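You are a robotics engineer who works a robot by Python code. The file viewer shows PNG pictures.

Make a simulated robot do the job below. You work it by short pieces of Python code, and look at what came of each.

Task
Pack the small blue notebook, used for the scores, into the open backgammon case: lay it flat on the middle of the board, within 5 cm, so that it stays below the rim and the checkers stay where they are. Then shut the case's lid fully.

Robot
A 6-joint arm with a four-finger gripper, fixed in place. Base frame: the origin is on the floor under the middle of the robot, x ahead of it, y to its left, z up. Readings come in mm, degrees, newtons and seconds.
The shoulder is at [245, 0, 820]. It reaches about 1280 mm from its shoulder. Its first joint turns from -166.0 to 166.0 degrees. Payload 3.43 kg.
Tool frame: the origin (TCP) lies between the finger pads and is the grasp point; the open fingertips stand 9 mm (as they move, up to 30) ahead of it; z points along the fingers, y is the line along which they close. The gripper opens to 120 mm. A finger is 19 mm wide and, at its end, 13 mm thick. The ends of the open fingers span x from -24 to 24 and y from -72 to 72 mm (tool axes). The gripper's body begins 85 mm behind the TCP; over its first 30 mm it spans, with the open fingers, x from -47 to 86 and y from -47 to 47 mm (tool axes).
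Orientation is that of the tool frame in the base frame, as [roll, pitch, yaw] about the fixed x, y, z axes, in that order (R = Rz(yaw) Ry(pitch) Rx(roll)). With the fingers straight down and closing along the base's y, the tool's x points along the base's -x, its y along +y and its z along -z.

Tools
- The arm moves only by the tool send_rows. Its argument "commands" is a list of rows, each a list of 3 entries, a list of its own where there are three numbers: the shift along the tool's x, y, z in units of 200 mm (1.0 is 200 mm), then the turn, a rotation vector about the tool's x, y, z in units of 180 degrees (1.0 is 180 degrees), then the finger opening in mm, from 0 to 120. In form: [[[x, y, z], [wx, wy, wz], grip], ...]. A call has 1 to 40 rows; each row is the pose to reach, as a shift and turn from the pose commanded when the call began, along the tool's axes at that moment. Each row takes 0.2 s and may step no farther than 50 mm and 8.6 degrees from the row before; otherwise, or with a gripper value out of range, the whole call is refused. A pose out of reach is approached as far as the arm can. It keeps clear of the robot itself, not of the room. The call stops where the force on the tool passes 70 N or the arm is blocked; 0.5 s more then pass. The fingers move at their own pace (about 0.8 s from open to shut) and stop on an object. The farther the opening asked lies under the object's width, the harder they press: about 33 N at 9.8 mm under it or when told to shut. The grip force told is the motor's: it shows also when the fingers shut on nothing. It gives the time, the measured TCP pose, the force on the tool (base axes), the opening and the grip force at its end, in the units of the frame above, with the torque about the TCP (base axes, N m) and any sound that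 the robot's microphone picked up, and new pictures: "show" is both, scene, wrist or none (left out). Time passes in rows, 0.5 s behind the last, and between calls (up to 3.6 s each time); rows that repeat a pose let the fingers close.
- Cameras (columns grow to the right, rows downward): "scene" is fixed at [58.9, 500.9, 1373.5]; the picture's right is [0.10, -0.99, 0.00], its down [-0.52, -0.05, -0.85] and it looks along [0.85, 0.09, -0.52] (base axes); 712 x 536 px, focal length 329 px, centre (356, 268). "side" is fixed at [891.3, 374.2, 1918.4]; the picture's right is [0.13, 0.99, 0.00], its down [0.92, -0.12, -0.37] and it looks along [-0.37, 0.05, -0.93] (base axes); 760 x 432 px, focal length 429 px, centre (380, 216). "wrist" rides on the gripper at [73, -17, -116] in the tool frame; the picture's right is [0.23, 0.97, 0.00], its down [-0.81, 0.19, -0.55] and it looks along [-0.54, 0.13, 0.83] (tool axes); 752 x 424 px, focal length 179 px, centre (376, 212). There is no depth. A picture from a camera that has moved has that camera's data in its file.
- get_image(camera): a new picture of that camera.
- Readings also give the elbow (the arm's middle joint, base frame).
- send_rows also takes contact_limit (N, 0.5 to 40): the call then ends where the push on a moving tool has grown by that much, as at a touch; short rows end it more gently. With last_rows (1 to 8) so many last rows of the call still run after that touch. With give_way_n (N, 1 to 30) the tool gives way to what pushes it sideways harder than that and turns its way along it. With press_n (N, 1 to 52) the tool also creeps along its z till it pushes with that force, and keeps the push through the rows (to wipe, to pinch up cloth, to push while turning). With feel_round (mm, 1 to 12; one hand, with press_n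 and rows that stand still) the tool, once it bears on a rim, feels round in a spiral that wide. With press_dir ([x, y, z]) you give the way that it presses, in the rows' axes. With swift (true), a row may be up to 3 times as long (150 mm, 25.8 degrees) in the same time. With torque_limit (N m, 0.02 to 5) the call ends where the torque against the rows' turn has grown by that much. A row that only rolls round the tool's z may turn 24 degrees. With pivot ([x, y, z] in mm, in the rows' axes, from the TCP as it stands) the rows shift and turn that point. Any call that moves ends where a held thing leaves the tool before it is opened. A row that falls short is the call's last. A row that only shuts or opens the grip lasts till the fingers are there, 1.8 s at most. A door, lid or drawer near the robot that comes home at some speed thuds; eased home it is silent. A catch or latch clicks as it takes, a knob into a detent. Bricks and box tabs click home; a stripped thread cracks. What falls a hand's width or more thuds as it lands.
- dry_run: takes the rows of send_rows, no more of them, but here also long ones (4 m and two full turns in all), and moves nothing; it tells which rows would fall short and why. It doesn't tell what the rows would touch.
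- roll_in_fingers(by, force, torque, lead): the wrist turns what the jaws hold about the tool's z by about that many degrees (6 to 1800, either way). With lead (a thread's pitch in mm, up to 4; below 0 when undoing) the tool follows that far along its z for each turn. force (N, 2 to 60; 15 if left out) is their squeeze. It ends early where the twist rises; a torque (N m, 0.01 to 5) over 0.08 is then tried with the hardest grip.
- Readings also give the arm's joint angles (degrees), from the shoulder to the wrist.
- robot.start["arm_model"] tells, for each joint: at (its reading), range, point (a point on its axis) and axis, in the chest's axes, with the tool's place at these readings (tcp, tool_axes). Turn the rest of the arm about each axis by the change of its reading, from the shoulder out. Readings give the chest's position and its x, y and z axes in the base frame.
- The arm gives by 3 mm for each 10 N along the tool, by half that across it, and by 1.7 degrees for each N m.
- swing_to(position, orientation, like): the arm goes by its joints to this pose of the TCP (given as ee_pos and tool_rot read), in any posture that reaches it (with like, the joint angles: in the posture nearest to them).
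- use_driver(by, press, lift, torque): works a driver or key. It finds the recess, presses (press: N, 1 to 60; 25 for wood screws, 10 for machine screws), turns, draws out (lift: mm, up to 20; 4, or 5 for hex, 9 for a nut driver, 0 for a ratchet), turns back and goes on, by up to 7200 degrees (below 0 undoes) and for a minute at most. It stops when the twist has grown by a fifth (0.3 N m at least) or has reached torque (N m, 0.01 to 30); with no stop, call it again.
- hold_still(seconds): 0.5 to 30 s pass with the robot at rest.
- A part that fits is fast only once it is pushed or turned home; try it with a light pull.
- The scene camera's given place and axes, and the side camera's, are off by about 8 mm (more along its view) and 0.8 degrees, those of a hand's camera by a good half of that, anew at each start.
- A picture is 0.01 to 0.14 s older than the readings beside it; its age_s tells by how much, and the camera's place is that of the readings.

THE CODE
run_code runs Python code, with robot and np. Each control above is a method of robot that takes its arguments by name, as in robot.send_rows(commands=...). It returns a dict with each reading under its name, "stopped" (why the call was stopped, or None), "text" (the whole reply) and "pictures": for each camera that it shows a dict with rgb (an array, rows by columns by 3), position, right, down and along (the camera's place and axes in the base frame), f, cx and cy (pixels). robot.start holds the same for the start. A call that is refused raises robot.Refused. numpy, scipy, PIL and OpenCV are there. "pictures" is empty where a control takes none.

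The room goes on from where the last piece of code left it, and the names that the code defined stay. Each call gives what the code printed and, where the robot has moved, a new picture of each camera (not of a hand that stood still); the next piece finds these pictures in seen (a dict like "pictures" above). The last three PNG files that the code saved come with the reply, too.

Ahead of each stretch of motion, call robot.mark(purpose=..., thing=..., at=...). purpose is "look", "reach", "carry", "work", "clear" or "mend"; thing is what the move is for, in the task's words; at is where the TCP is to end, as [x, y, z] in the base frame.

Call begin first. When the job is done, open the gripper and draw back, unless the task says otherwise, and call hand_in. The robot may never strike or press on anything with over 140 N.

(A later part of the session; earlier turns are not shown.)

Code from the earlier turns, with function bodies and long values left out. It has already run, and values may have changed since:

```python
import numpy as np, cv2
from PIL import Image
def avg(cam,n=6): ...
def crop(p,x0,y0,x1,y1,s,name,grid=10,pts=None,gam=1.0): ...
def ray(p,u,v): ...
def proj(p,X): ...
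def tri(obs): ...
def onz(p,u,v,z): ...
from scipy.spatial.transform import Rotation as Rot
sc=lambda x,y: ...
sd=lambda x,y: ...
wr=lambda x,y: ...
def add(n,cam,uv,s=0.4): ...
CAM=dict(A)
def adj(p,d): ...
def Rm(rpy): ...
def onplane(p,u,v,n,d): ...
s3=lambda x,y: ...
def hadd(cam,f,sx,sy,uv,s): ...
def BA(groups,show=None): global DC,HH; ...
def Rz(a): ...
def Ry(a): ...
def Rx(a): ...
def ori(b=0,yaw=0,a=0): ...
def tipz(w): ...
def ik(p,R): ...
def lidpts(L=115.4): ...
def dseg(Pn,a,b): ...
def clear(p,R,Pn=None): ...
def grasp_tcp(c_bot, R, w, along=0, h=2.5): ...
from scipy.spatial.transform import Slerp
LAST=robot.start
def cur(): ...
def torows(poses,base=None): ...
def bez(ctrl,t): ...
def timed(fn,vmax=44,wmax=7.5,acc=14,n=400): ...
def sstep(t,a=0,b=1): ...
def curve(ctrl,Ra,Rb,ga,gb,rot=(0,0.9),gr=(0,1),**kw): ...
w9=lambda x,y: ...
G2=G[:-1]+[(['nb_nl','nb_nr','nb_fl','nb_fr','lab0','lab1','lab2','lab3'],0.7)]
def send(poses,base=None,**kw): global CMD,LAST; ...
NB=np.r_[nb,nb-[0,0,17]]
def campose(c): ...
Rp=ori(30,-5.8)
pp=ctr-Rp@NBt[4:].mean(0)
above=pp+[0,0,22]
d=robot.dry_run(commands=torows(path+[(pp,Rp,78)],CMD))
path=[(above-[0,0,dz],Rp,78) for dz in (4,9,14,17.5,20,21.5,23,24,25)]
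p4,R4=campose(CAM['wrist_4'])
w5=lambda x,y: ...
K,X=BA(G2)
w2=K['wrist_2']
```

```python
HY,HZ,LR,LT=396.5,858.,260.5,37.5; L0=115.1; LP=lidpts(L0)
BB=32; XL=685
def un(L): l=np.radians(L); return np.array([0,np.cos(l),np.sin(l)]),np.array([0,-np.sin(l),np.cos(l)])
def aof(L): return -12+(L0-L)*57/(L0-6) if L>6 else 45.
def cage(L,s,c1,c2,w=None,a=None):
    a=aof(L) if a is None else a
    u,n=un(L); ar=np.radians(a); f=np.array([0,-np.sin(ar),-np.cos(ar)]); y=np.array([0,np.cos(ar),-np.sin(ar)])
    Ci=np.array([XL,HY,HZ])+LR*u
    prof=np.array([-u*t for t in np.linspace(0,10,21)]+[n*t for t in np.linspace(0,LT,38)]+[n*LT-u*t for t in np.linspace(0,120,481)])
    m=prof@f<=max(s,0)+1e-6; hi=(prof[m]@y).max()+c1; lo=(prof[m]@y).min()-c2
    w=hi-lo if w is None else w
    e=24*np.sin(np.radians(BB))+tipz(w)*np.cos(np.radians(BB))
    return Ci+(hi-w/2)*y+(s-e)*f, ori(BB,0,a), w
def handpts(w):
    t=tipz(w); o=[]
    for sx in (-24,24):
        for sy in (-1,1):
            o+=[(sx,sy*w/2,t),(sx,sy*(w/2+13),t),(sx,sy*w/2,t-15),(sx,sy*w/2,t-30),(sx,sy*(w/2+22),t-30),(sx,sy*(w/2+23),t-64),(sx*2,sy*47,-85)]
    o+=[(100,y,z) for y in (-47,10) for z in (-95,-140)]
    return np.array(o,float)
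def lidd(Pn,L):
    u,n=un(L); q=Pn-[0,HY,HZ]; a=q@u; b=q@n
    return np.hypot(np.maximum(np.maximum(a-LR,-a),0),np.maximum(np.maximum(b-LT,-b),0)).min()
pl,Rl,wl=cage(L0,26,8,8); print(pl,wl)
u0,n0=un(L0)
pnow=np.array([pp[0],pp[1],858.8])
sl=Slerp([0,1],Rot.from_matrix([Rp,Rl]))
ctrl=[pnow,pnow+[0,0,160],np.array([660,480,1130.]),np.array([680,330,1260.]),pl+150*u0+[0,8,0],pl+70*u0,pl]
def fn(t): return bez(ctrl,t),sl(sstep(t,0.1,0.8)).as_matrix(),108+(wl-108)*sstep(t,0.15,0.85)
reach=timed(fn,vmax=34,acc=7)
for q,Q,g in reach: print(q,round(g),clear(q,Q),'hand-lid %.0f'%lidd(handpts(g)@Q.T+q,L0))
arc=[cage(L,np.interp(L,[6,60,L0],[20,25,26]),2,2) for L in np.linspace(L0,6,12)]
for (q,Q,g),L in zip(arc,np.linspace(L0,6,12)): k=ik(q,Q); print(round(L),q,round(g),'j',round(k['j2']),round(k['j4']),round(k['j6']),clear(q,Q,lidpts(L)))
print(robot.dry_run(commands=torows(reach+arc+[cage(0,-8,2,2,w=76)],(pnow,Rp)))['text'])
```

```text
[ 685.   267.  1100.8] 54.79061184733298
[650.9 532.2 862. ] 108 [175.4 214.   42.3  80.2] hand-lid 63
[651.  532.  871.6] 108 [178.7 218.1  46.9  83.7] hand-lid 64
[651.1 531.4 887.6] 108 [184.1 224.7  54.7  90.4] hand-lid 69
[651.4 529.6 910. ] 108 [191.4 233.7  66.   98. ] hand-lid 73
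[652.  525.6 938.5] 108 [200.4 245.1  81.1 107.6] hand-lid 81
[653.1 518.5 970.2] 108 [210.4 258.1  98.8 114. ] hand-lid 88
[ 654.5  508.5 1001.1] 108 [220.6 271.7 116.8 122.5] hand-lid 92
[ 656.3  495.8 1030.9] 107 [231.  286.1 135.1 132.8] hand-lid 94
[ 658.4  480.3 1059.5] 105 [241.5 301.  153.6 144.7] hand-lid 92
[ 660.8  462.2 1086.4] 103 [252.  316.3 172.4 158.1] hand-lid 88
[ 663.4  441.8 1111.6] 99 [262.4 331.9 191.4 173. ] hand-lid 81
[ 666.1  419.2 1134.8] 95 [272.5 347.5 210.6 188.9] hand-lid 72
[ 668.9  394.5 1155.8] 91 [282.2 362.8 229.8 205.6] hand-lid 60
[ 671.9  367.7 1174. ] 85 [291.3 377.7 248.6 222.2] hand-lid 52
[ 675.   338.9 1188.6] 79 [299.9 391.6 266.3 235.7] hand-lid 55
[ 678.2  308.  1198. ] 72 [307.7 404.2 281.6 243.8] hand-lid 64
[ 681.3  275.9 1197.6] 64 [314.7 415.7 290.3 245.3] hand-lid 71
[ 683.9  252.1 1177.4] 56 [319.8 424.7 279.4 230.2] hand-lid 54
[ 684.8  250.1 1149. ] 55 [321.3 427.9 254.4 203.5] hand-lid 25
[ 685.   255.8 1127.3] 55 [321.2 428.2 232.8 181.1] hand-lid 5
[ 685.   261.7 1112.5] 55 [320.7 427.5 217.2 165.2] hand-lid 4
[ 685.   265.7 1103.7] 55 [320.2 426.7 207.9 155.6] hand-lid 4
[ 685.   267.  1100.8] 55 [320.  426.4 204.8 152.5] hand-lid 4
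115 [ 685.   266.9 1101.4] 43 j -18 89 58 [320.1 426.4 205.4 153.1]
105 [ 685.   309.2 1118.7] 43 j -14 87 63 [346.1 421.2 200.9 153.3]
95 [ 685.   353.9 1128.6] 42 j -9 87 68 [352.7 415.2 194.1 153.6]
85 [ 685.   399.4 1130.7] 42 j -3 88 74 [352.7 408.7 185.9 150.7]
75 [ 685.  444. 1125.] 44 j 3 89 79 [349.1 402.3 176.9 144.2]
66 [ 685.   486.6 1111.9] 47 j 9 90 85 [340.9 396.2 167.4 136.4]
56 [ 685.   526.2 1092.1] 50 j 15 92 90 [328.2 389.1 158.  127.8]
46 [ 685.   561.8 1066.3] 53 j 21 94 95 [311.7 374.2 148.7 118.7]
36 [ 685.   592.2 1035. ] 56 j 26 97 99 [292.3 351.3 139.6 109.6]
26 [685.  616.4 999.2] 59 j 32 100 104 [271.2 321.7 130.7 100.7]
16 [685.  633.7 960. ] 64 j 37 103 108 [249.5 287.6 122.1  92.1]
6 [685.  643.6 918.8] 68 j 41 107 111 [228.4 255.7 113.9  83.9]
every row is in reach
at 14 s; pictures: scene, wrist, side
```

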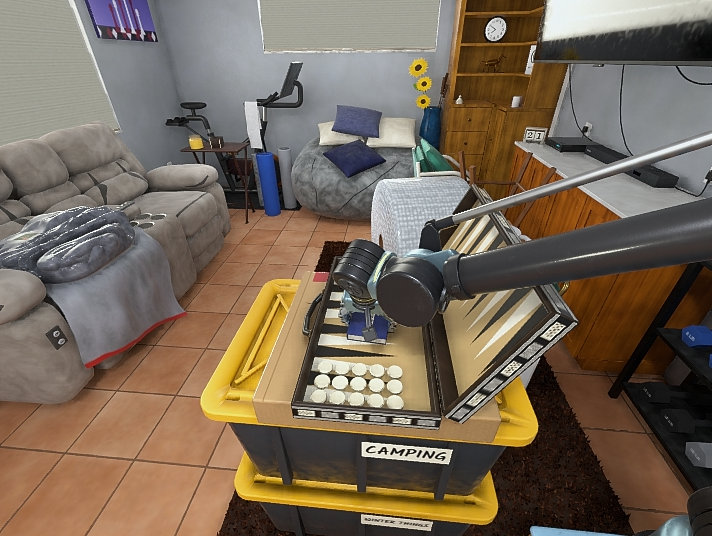

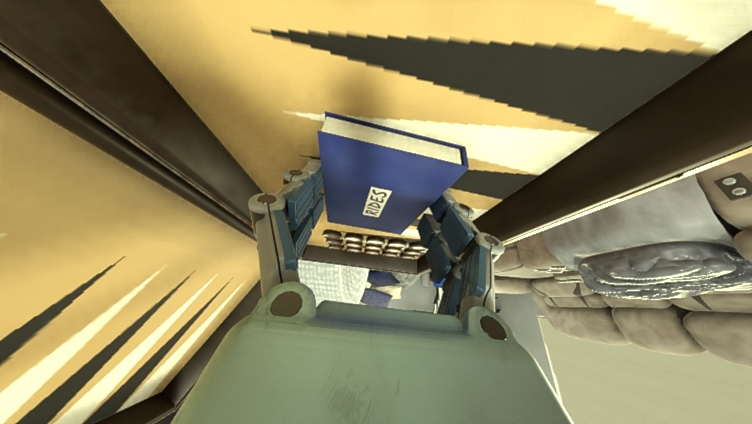

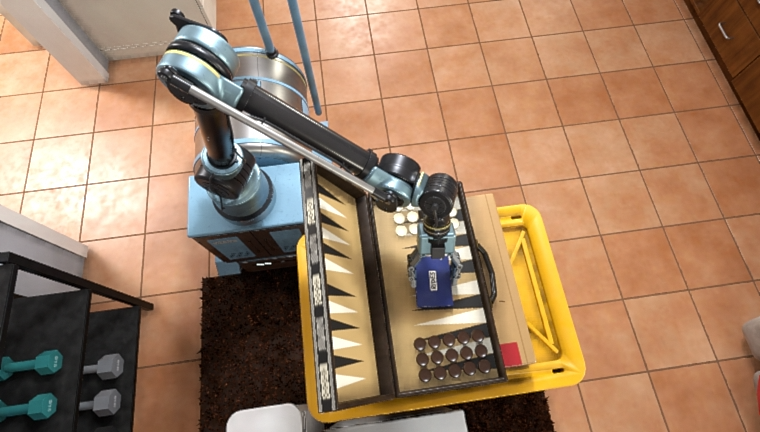

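```python
pl,Rl,wl=cage(L0,27,13,13)
ctrl=[pnow,pnow+[0,0,160],np.array([660,480,1130.]),np.array([680,330,1250.]),pl+140*u0+[0,12,0],pl+70*u0+[0,6,0],pl]
reach=timed(fn,vmax=36,acc=8)
print(len(reach),[round(lidd(handpts(g)@Q.T+q,L0)) for q,Q,g in reach])
robot.mark(purpose='clear',thing='small blue notebook',at=[float(v) for v in pnow])
LAST=robot.send_rows(commands=[[[0,0,0],[0,0,0],108]]); print(LAST['text'])
if LAST['opening']>103 and LAST['stopped'] is None:
    base=((p4+cur()[0])/2,Rp)
    robot.mark(purpose='reach',thing="backgammon case's lid",at=[float(v) for v in pl])
    send(reach,base)
    CAM['wrist_5']=avg('wrist',3); w5c=adj(CAM['wrist_5'],DC['wrist']); print(pl,campose(CAM['wrist_5'])[0])
    Ci=np.array([0,HY,HZ])+LR*u0
    crop(w5c,200,0,560,330,3,'a.png',grid=50,pts=proj(w5c,[Ci+[x,0,0]+n0*t for x in (600,620,650,680,750,900) for t in (0,LT)]))
    sdv=adj(avg('side',3),DC['side']); crop(sdv,290,170,520,410,5,'b.png',pts=proj(sdv,[X[n] for n in X if n[0] in 'WD']+[[664,526,842]]))
    scv=adj(avg('scene',3),DC['scene']); crop(scv,280,240,470,430,6,'c.png',pts=proj(scv,[[664,526,842]]))
```

```text
21 [63, 65, 70, 76, 84, 90, 93, 92, 88, 81, 71, 57, 48, 51, 61, 64, 35, 13, 10, 9, 9]
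clock: 14.6
ee_pos: [653.8, 534.7, 858.7]
tool_rot: [179.8, 30.1, 174.5]
contact_force: [-0.1, 0.4, -1.3]
mean force: [0.12, -0.02, 0.16]
torque: [0.02, 0.03, 0.02]
opening: 107.8
grip_force: 0.1
joint angles: [-63.4, 14.9, 0.0, 120.6, -28.9, 79.1, 71.6]
elbow: [304.2, 114.8, 1301.4]
joints allow a turn about the tool's z of: [100.0, -240.0]
chest position: [255.2, 0.5, 816.4]
chest axes: [[0.9999, -0.0001, -0.0133], [0.0001, 1.0, -0.0001], [0.0133, 0.0001, 0.9999]]
clock: 19.1
ee_pos: [686.8, 268.6, 1098.5]
tool_rot: [165.8, 31.6, 172.9]
contact_force: [1.1, 0.2, -0.6]
torque: [-0.03, 0.03, 0.03]
opening: 64.7
grip_force: 0.0
joint angles: [-37.2, -20.1, 0.0, 87.6, -12.8, 57.1, 43.9]
elbow: [107.3, -102.7, 1287.0]
joints allow a turn about the tool's z of: [130.0, -210.0]
chest position: [255.1, 0.5, 816.5]
chest axes: [[0.9999, 0.0, -0.0133], [0.0, 1.0, 0.0], [0.0133, 0.0, 0.9999]]
[ 685.   267.4 1098.9] [ 686.   267.2 1098. ]
at 19 s; pictures: scene, wrist, side, a.png, b.png, c.png
```

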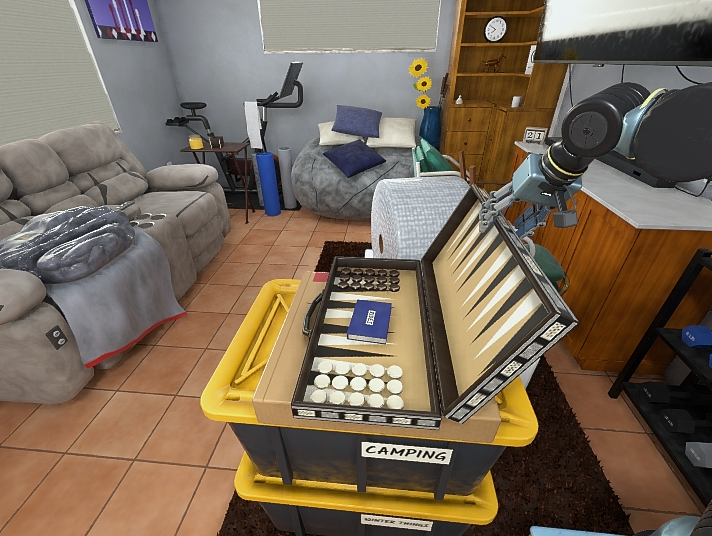

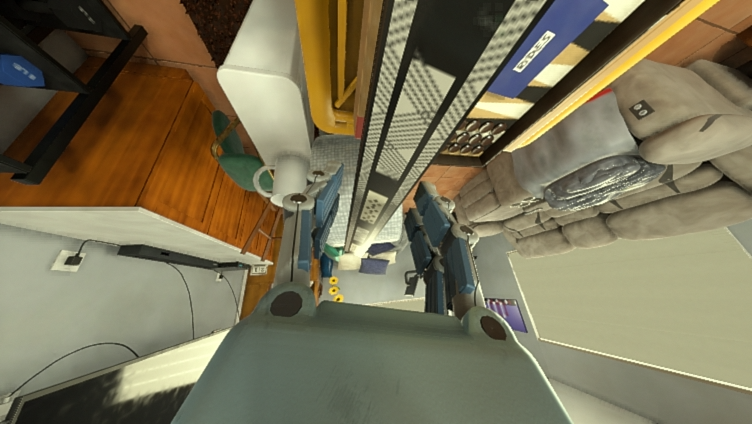

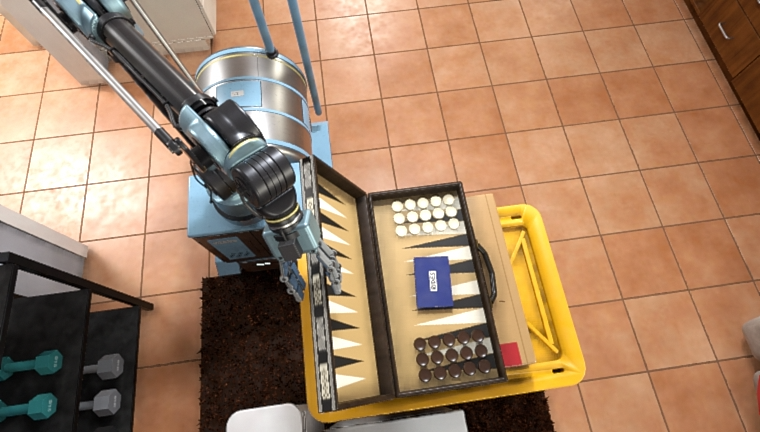

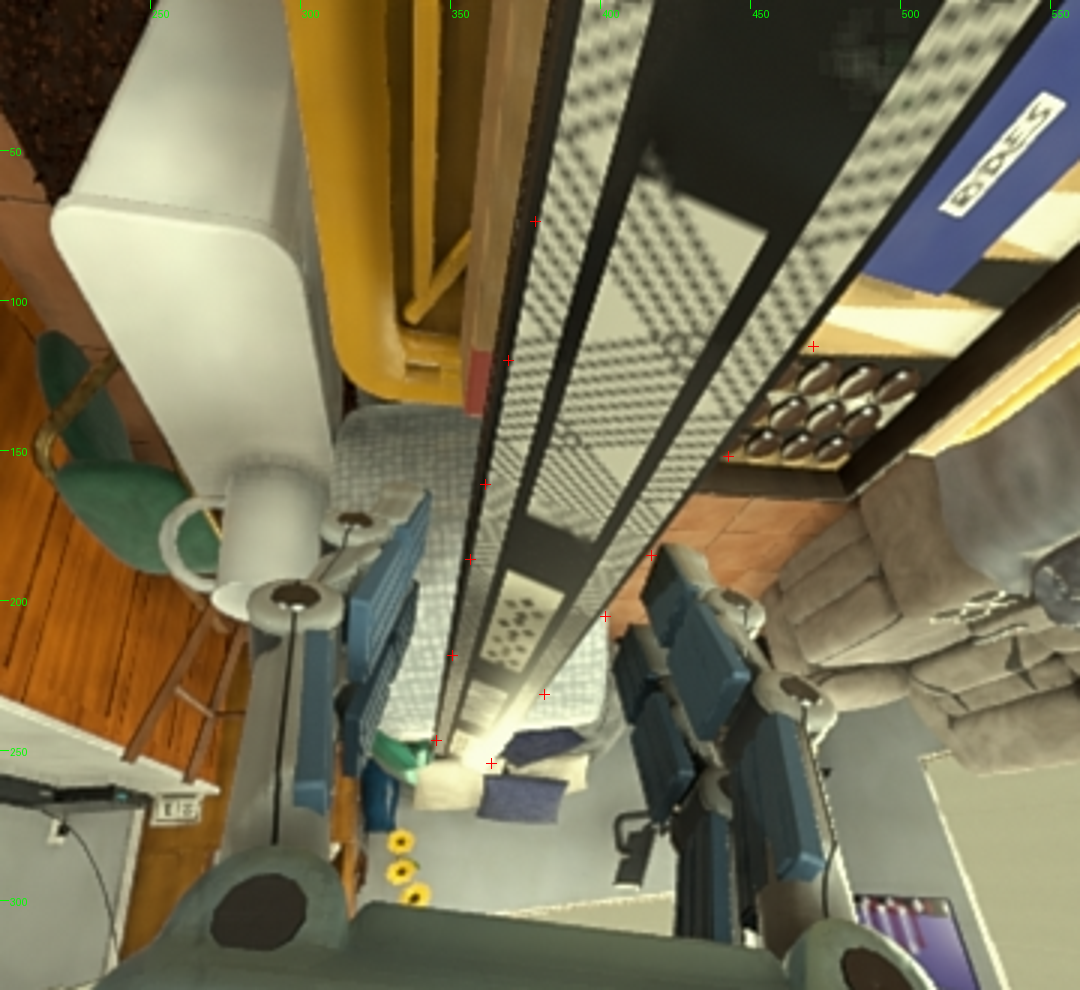

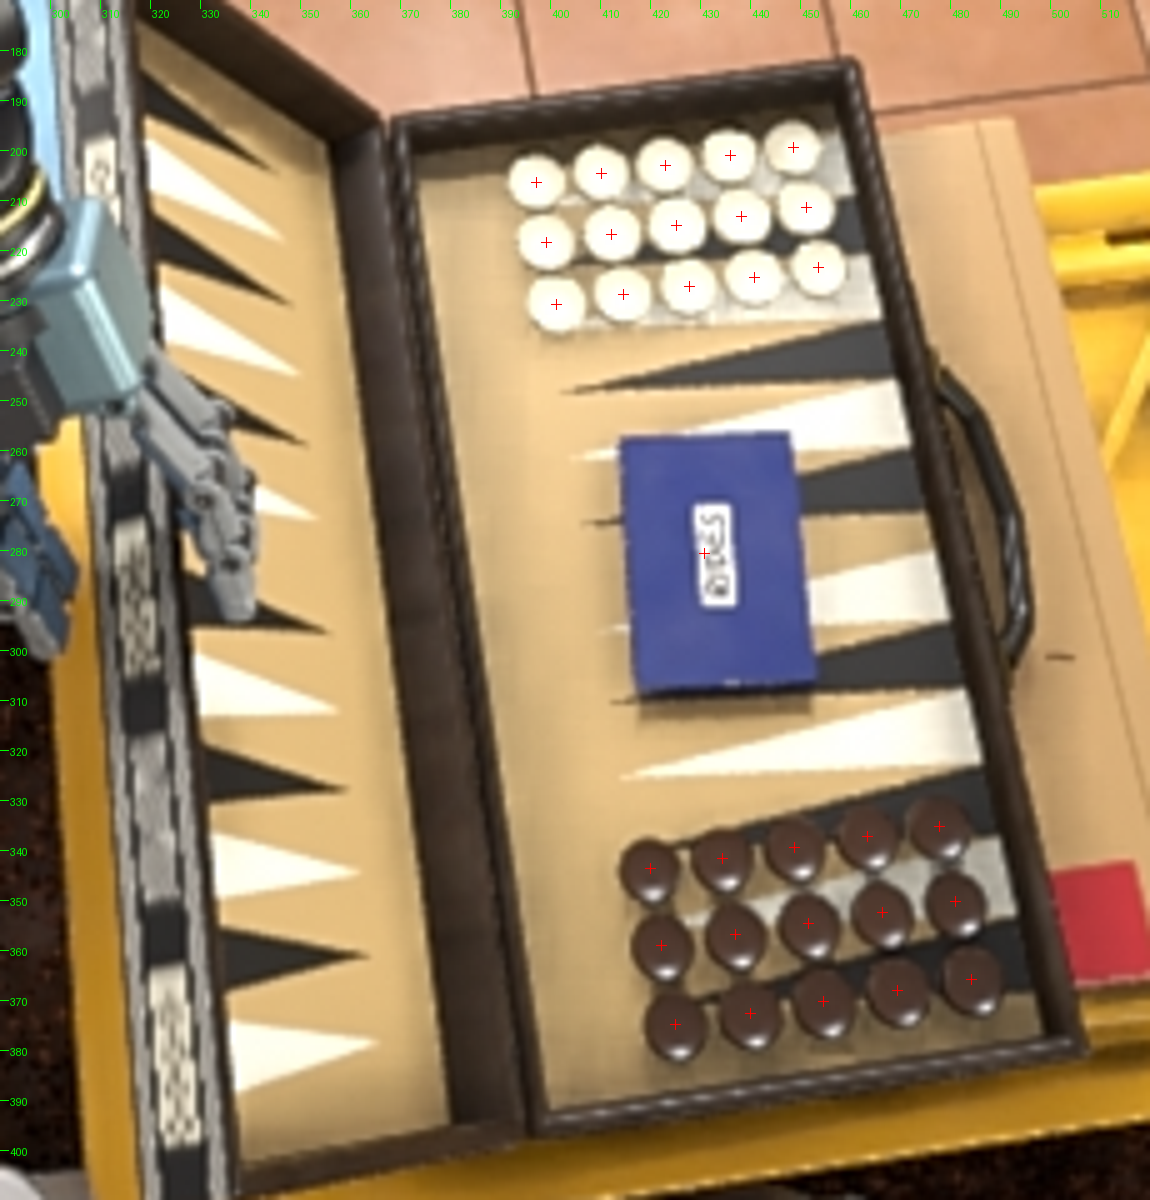

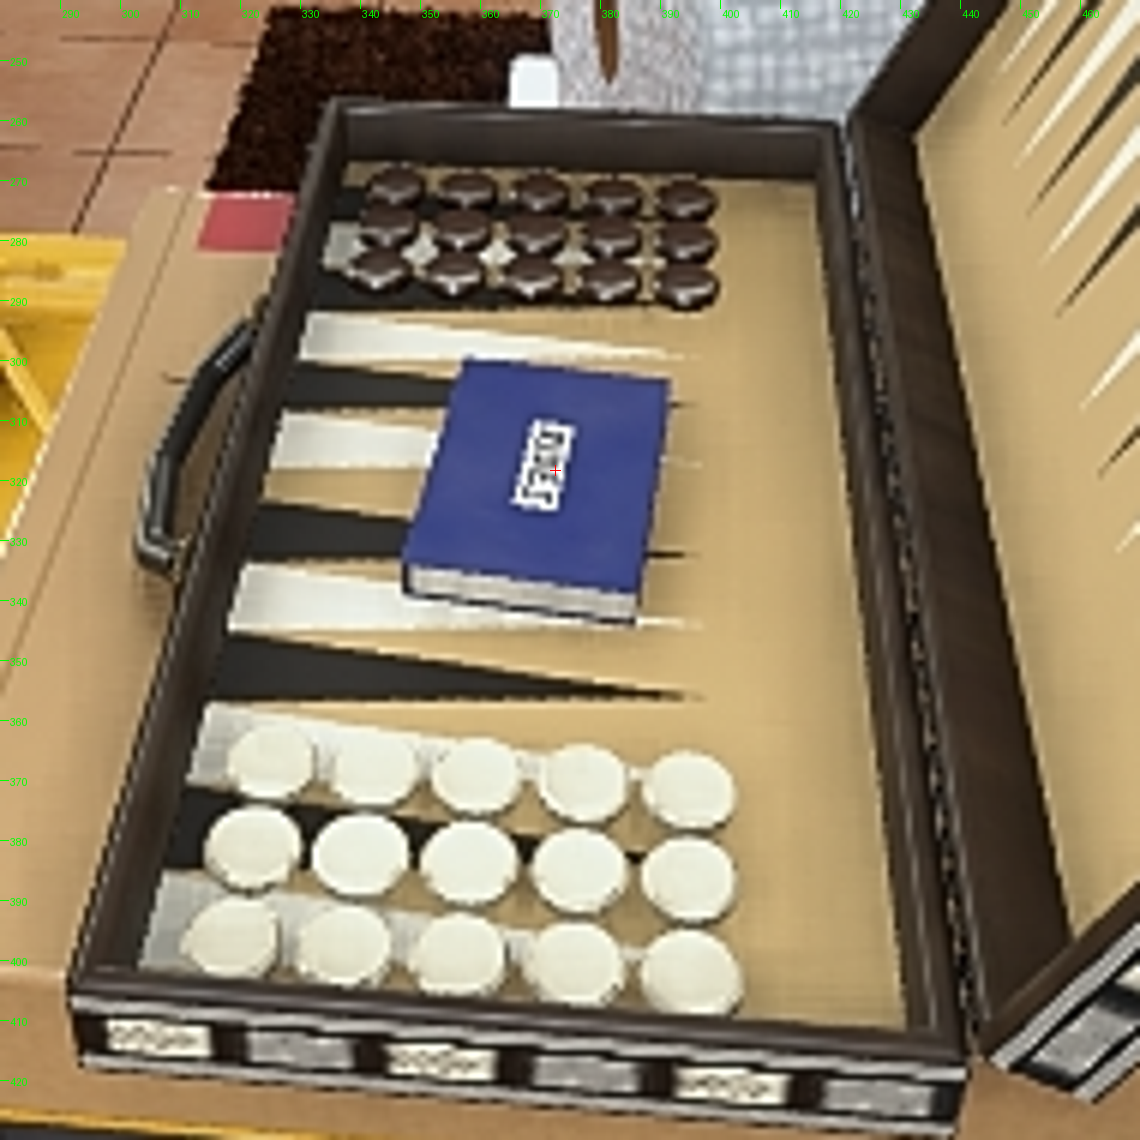

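```python
LE=8.
def sofL(L): return np.interp(L,[LE,60,L0],[23,27,28])
first=[cage(L0-0.3,27.5,8,8),cage(L0-1,28,3,3)]+[cage(L0-d,28,2.5,3) for d in (2,3,4)]
robot.mark(purpose='work',thing="backgammon case's lid",at=[float(v) for v in cage(LE,23,2,3)[0]])
send(first,CMD,contact_limit=12)
if LAST['stopped'] is None and np.linalg.norm(LAST['contact_force'])<9:
    def fa(t): L=(L0-4)+(LE-L0+4)*t; return cage(L,sofL(L),2.5-2.5*t,3+4*t)
    arc=timed(fa,vmax=26,acc=5); print(len(arc))
    send(arc,CMD)
    CAM['wrist_6']=avg('wrist',3); w6=adj(CAM['wrist_6'],DC['wrist']); print(CMD[0],campose(CAM['wrist_6'])[0])
    u,n=un(LE); Ci=np.array([0,HY,HZ])+LR*u
    crop(w6,240,40,540,330,4,'a.png',grid=50,pts=proj(w6,[Ci+[x,0,0]+n*t for x in (620,650,680,750,900) for t in (0,LT)]+[[x,656,858] for x in (620,650,680,750,900)]))
```

```text
clock: 20.6
ee_pos: [686.7, 282.4, 1105.4]
tool_rot: [168.4, 31.8, 174.2]
contact_force: [-0.6, -4.8, 1.5]
torque: [-0.13, 0.01, -0.15]
opening: 45.6
grip_force: 2.3
joint angles: [-39.9, -18.3, 0.0, 87.0, -16.0, 59.2, 46.8]
elbow: [125.9, -98.5, 1293.1]
joints allow a turn about the tool's z of: [120.0, -210.0]
chest position: [255.1, 0.4, 816.5]
chest axes: [[0.9999, 0.0, -0.0132], [0.0, 1.0, 0.0001], [0.0132, -0.0001, 0.9999]]
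23
clock: 25.5
ee_pos: [684.3, 638.4, 926.7]
tool_rot: [-131.5, 22.1, -156.3]
contact_force: [0.7, 3.5, -4.1]
torque: [0.05, 0.13, 0.12]
opening: 72.7
grip_force: 3.1
joint angles: [-69.2, 38.7, 0.0, 106.6, -49.7, 110.9, 46.2]
elbow: [356.8, 287.3, 1208.3]
joints allow a turn about the tool's z of: [120.0, -210.0]
chest position: [255.3, 0.7, 816.4]
chest axes: [[0.9999, 0.0, -0.0134], [0.0, 1.0, -0.0003], [0.0134, 0.0003, 0.9999]]
[685.  636.4 927.8] [684.6 637.2 926.9]
at 25 s; pictures: scene, wrist, side, a.png
```

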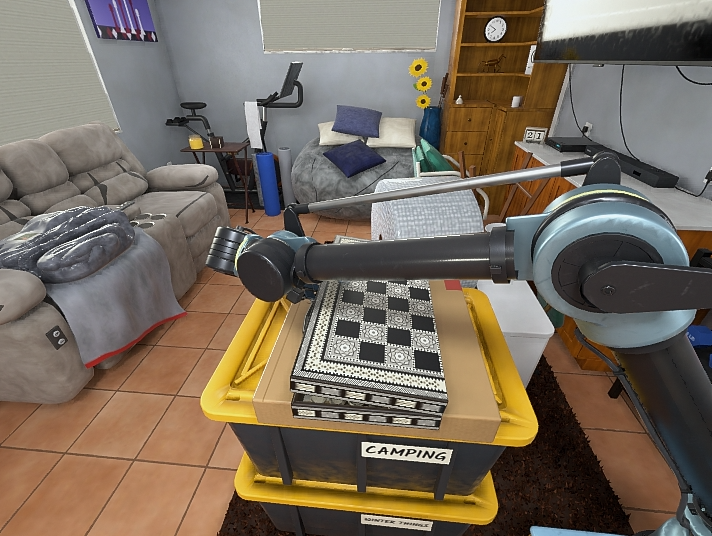

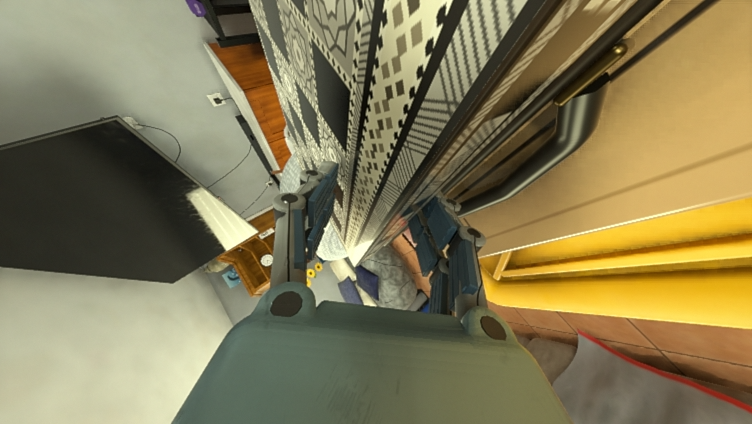

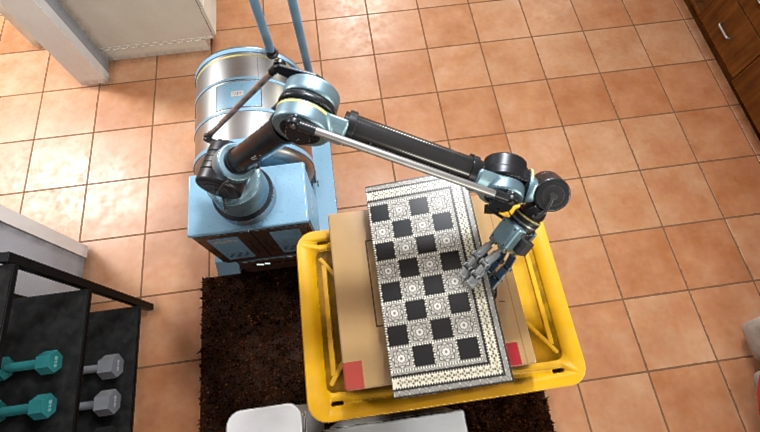

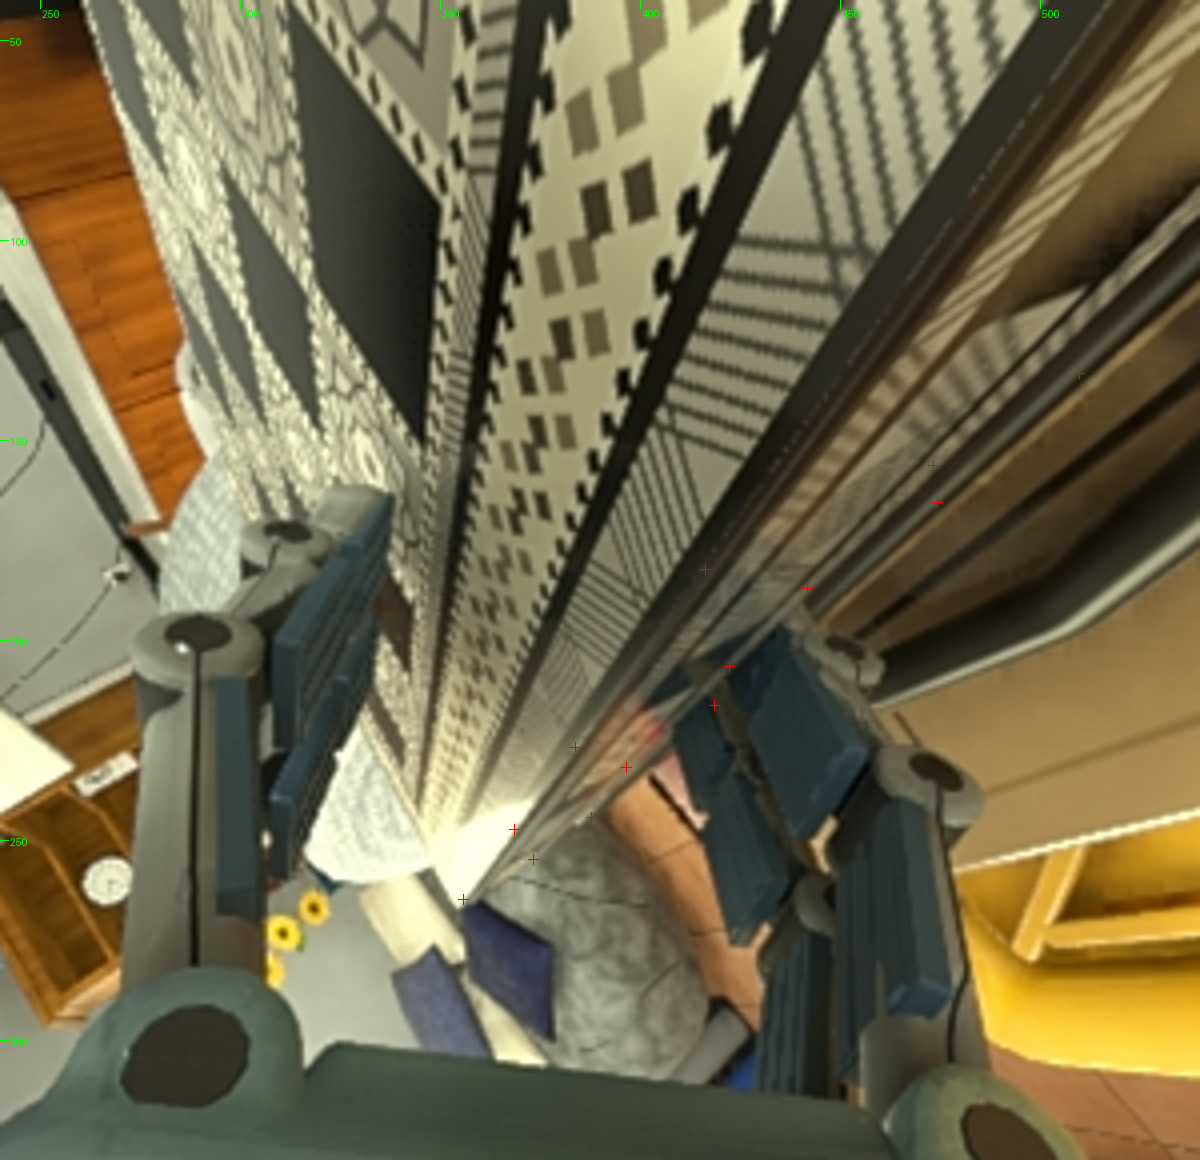

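```python
w4=lambda x,y:(240+x/4,40+y/4)
p6,R6=campose(CAM['wrist_6']); w=LAST['opening']
cor=p6+R6@[24,w/2,tipz(w)]; print('corner',cor,'cmd',CMD[0]+CMD[1]@[24,w/2,tipz(w)], arc[-1][2])
ny=R6[:,1]
for uv in [(790,615),(720,668),(655,735)]:
    e=onplane(w6,*w4(*uv),ny,ny@cor); print('lid edge on pad',e,np.hypot(e[1]-HY,e[2]-HZ))
for uv in [(1190,290),(1000,455),(850,590)]: print('base edge',onz(w6,*w4(*uv),858))
crop(w6,400,20,660,240,5,'a.png',grid=20,gam=0.6,pts=proj(w6,[[x,656,858] for x in (590,600,620,650,680)]+[cor]))
scv=adj(avg('scene',3),DC['scene']); crop(scv,280,360,460,440,7,'b.png',pts=proj(scv,[X['c_nl'],X['c_nr']]))
```

```text
corner [677.7 639.1 876.7] cmd [678.3 638.6 877.7] 72.58461750038764
lid edge on pad [657.9 655.4 893.7] 261.3839570312273
lid edge on pad [687.6 653.  891. ] 258.60619479528543
lid edge on pad [729.8 653.3 890.9] 258.887810658833
base edge [605.3 657.5 858. ]
base edge [636.1 657.1 858. ]
base edge [679.1 657.2 858. ]
at 25 s; pictures: a.png, b.png
```

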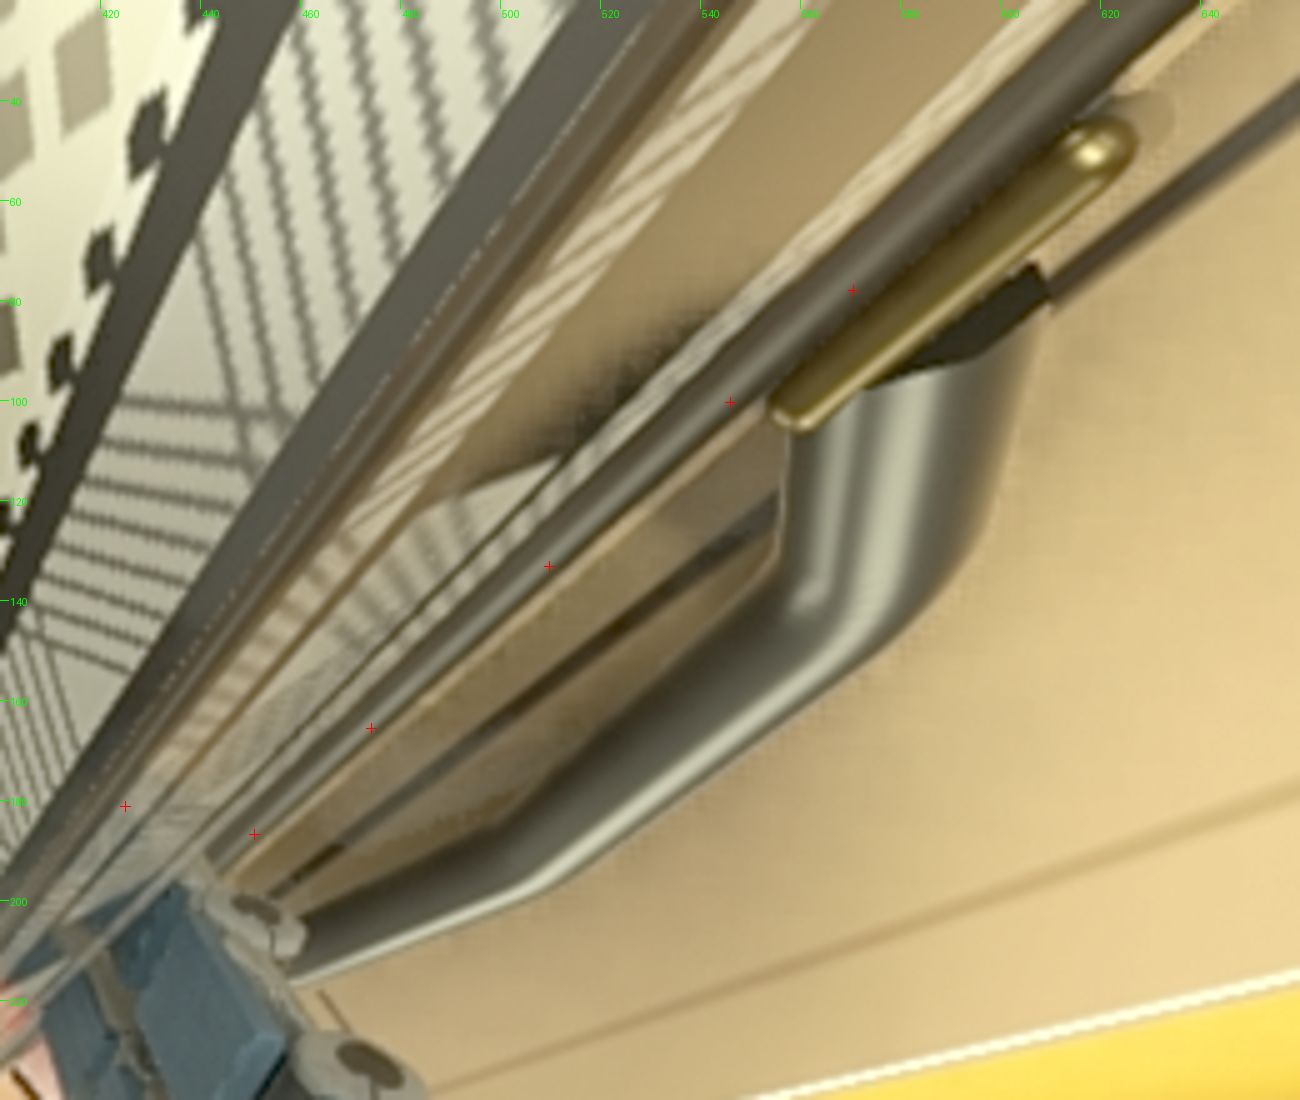

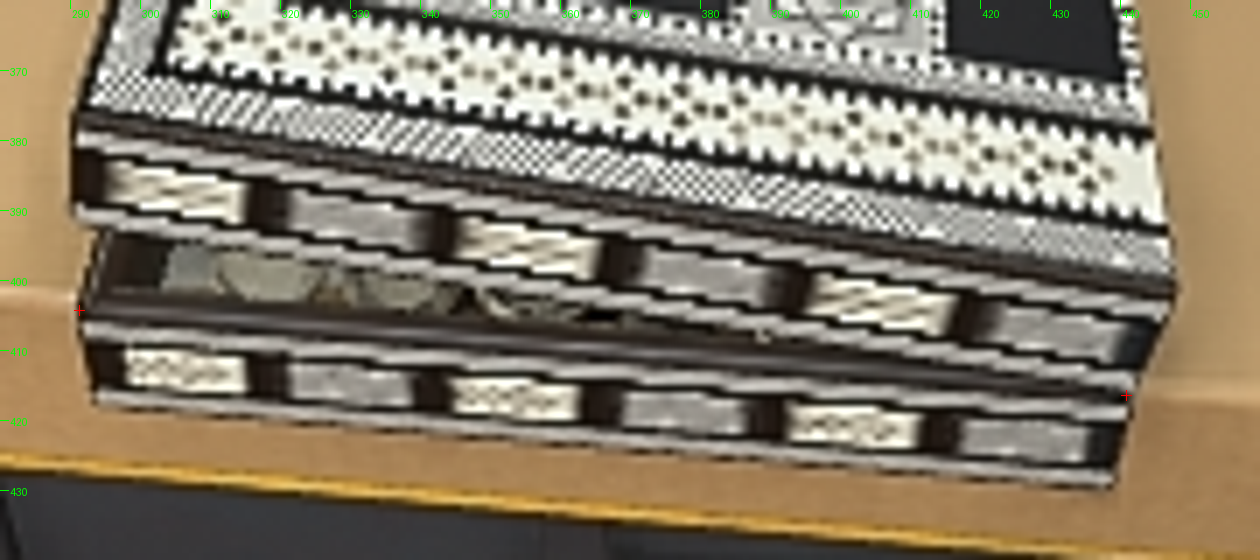

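```python
pc,Rc=CMD; g=arc[-1][2]
steps=[(1.5,-1.3),(4.5,-4.2),(8,-7.7),(11,-10.7),(13,-12.8),(14.5,-14.5),(15.7,-15.8),(17,-17),(18.5,-18),(21,-18),(25,-17)]
path=[(pc+[0,dy,dz],Rc,g) for dy,dz in steps]
d=robot.dry_run(commands=torows(path,CMD)); print(d['text'])
if 'every row is in reach' in d['text']:
    robot.mark(purpose='work',thing="backgammon case's lid",at=[float(v) for v in path[-1][0]])
    send(path,CMD)
    scv=adj(avg('scene',5),DC['scene']); crop(scv,280,360,460,440,7,'b.png',pts=proj(scv,[X['c_nl'],X['c_nr'],X['c_nl']+[0,0,38],X['c_nr']+[0,0,38]]))
    CAM['wrist_7']=avg('wrist',3); w7=adj(CAM['wrist_7'],DC['wrist'])
    crop(w7,300,0,600,280,4,'a.png',grid=20,gam=0.7,pts=proj(w7,[[x,656,z] for x in (620,650,680,750) for z in (858,896)]))
```

```text
every row is in reach
clock: 28.0
ee_pos: [683.5, 662.2, 909.5]
tool_rot: [-131.3, 22.4, -156.7]
contact_force: [-0.8, -1.0, 0.3]
torque: [0.01, 0.03, 0.0]
opening: 71.6
grip_force: 0.0
joint angles: [-69.8, 42.0, 0.0, 106.4, -49.6, 111.4, 46.8]
elbow: [362.2, 312.5, 1189.5]
joints allow a turn about the tool's z of: [120.0, -210.0]
chest position: [255.2, 0.6, 816.4]
chest axes: [[0.9999, 0.0, -0.0133], [0.0, 1.0, -0.0001], [0.0133, 0.0001, 0.9999]]
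heard: thud
at 28 s; pictures: scene, wrist, side, b.png, a.png
```

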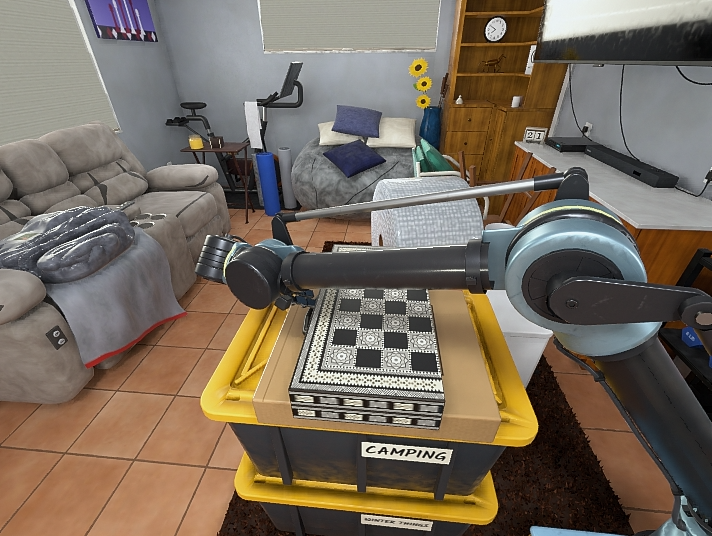

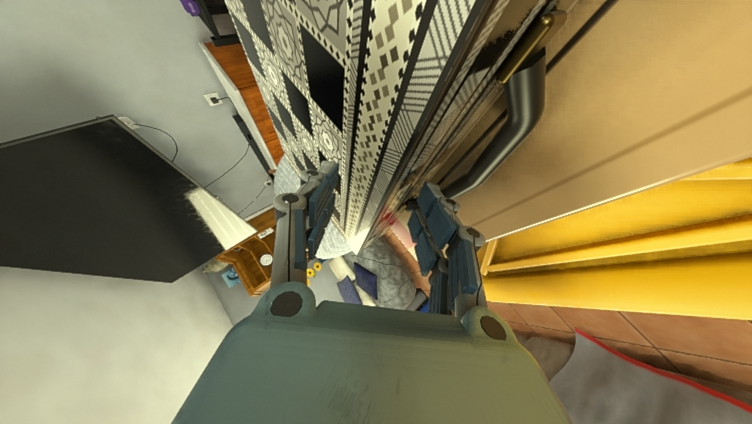

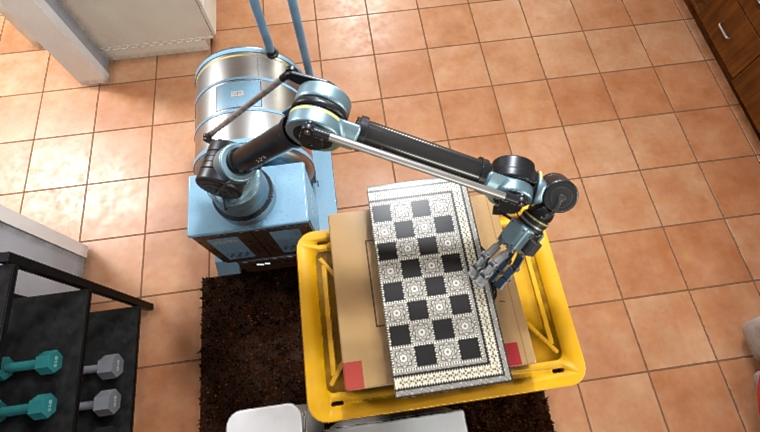

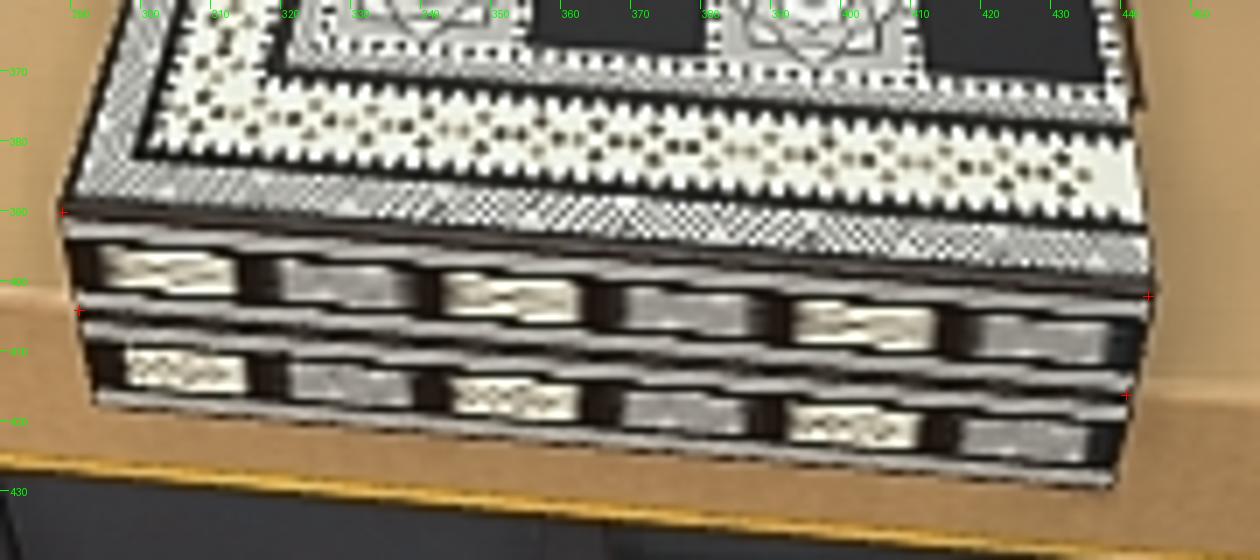

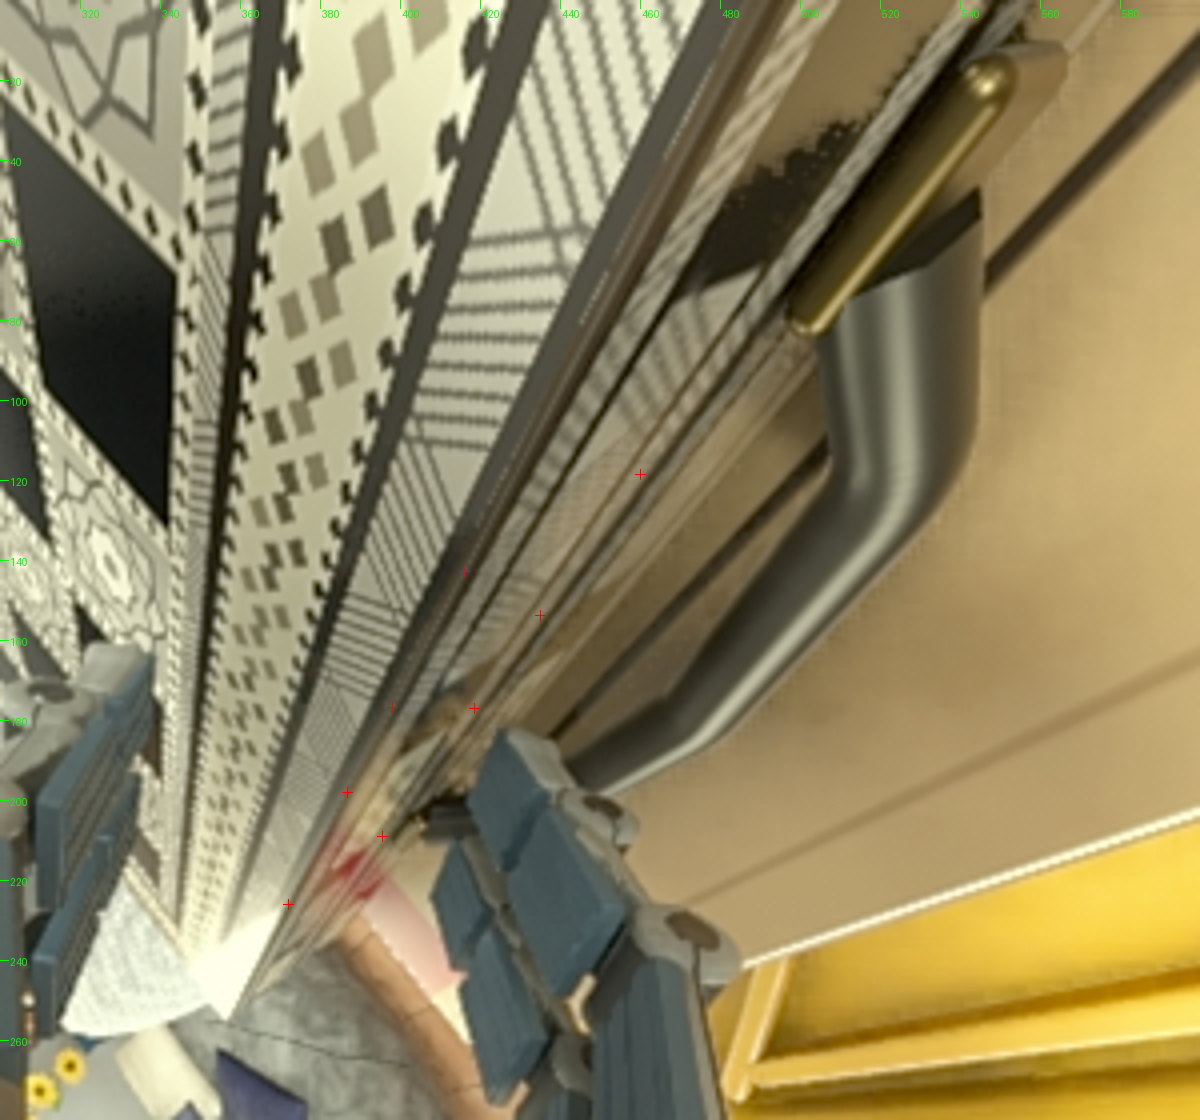

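```python
pc,Rc=CMD; end=pc+[0,30,150]
path=curve([pc,pc+[0,28,45],end],Rc,Rc,g,120,gr=(0.25,1),vmax=34,acc=10)
d=robot.dry_run(commands=torows(path,CMD)); print(d['text'])
if 'every row is in reach' in d['text']:
    robot.mark(purpose='clear',thing="backgammon case's lid",at=[float(v) for v in end])
    send(path,CMD)
    scv=adj(avg('scene',6),DC['scene']); crop(scv,280,360,460,440,7,'b.png',pts=proj(scv,[X['c_nl'],X['c_nr']]))
    # rectified view of the near end: seam width at front and hinge
    ys=np.linspace(670,385,1140); zs=np.linspace(910,810,400); Y,Z=np.meshgrid(ys,zs)
    uv=proj(scv,np.c_[np.full(Y.size,406.5),Y.ravel(),Z.ravel()]).reshape(400,1140,2).astype(np.float32)-0.5
    Image.fromarray(cv2.remap(scv['rgb'],uv[...,0],uv[...,1],cv2.INTER_CUBIC)).save('a.png')
```

```text
every row is in reach
clock: 30.1
ee_pos: [684.1, 692.3, 1058.9]
tool_rot: [-131.3, 22.5, -156.2]
contact_force: [-0.5, -0.5, 1.4]
torque: [-0.02, -0.02, 0.0]
opening: 120.1
grip_force: 0.1
joint angles: [-70.6, 43.7, 0.0, 85.4, -49.6, 112.1, 47.2]
elbow: [357.3, 325.2, 1179.1]
joints allow a turn about the tool's z of: [120.0, -210.0]
chest position: [255.2, 0.6, 816.5]
chest axes: [[0.9999, 0.0, -0.0133], [0.0, 1.0, -0.0001], [0.0133, 0.0001, 0.9999]]
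at 30 s; pictures: scene, wrist, side, b.png, a.png
```

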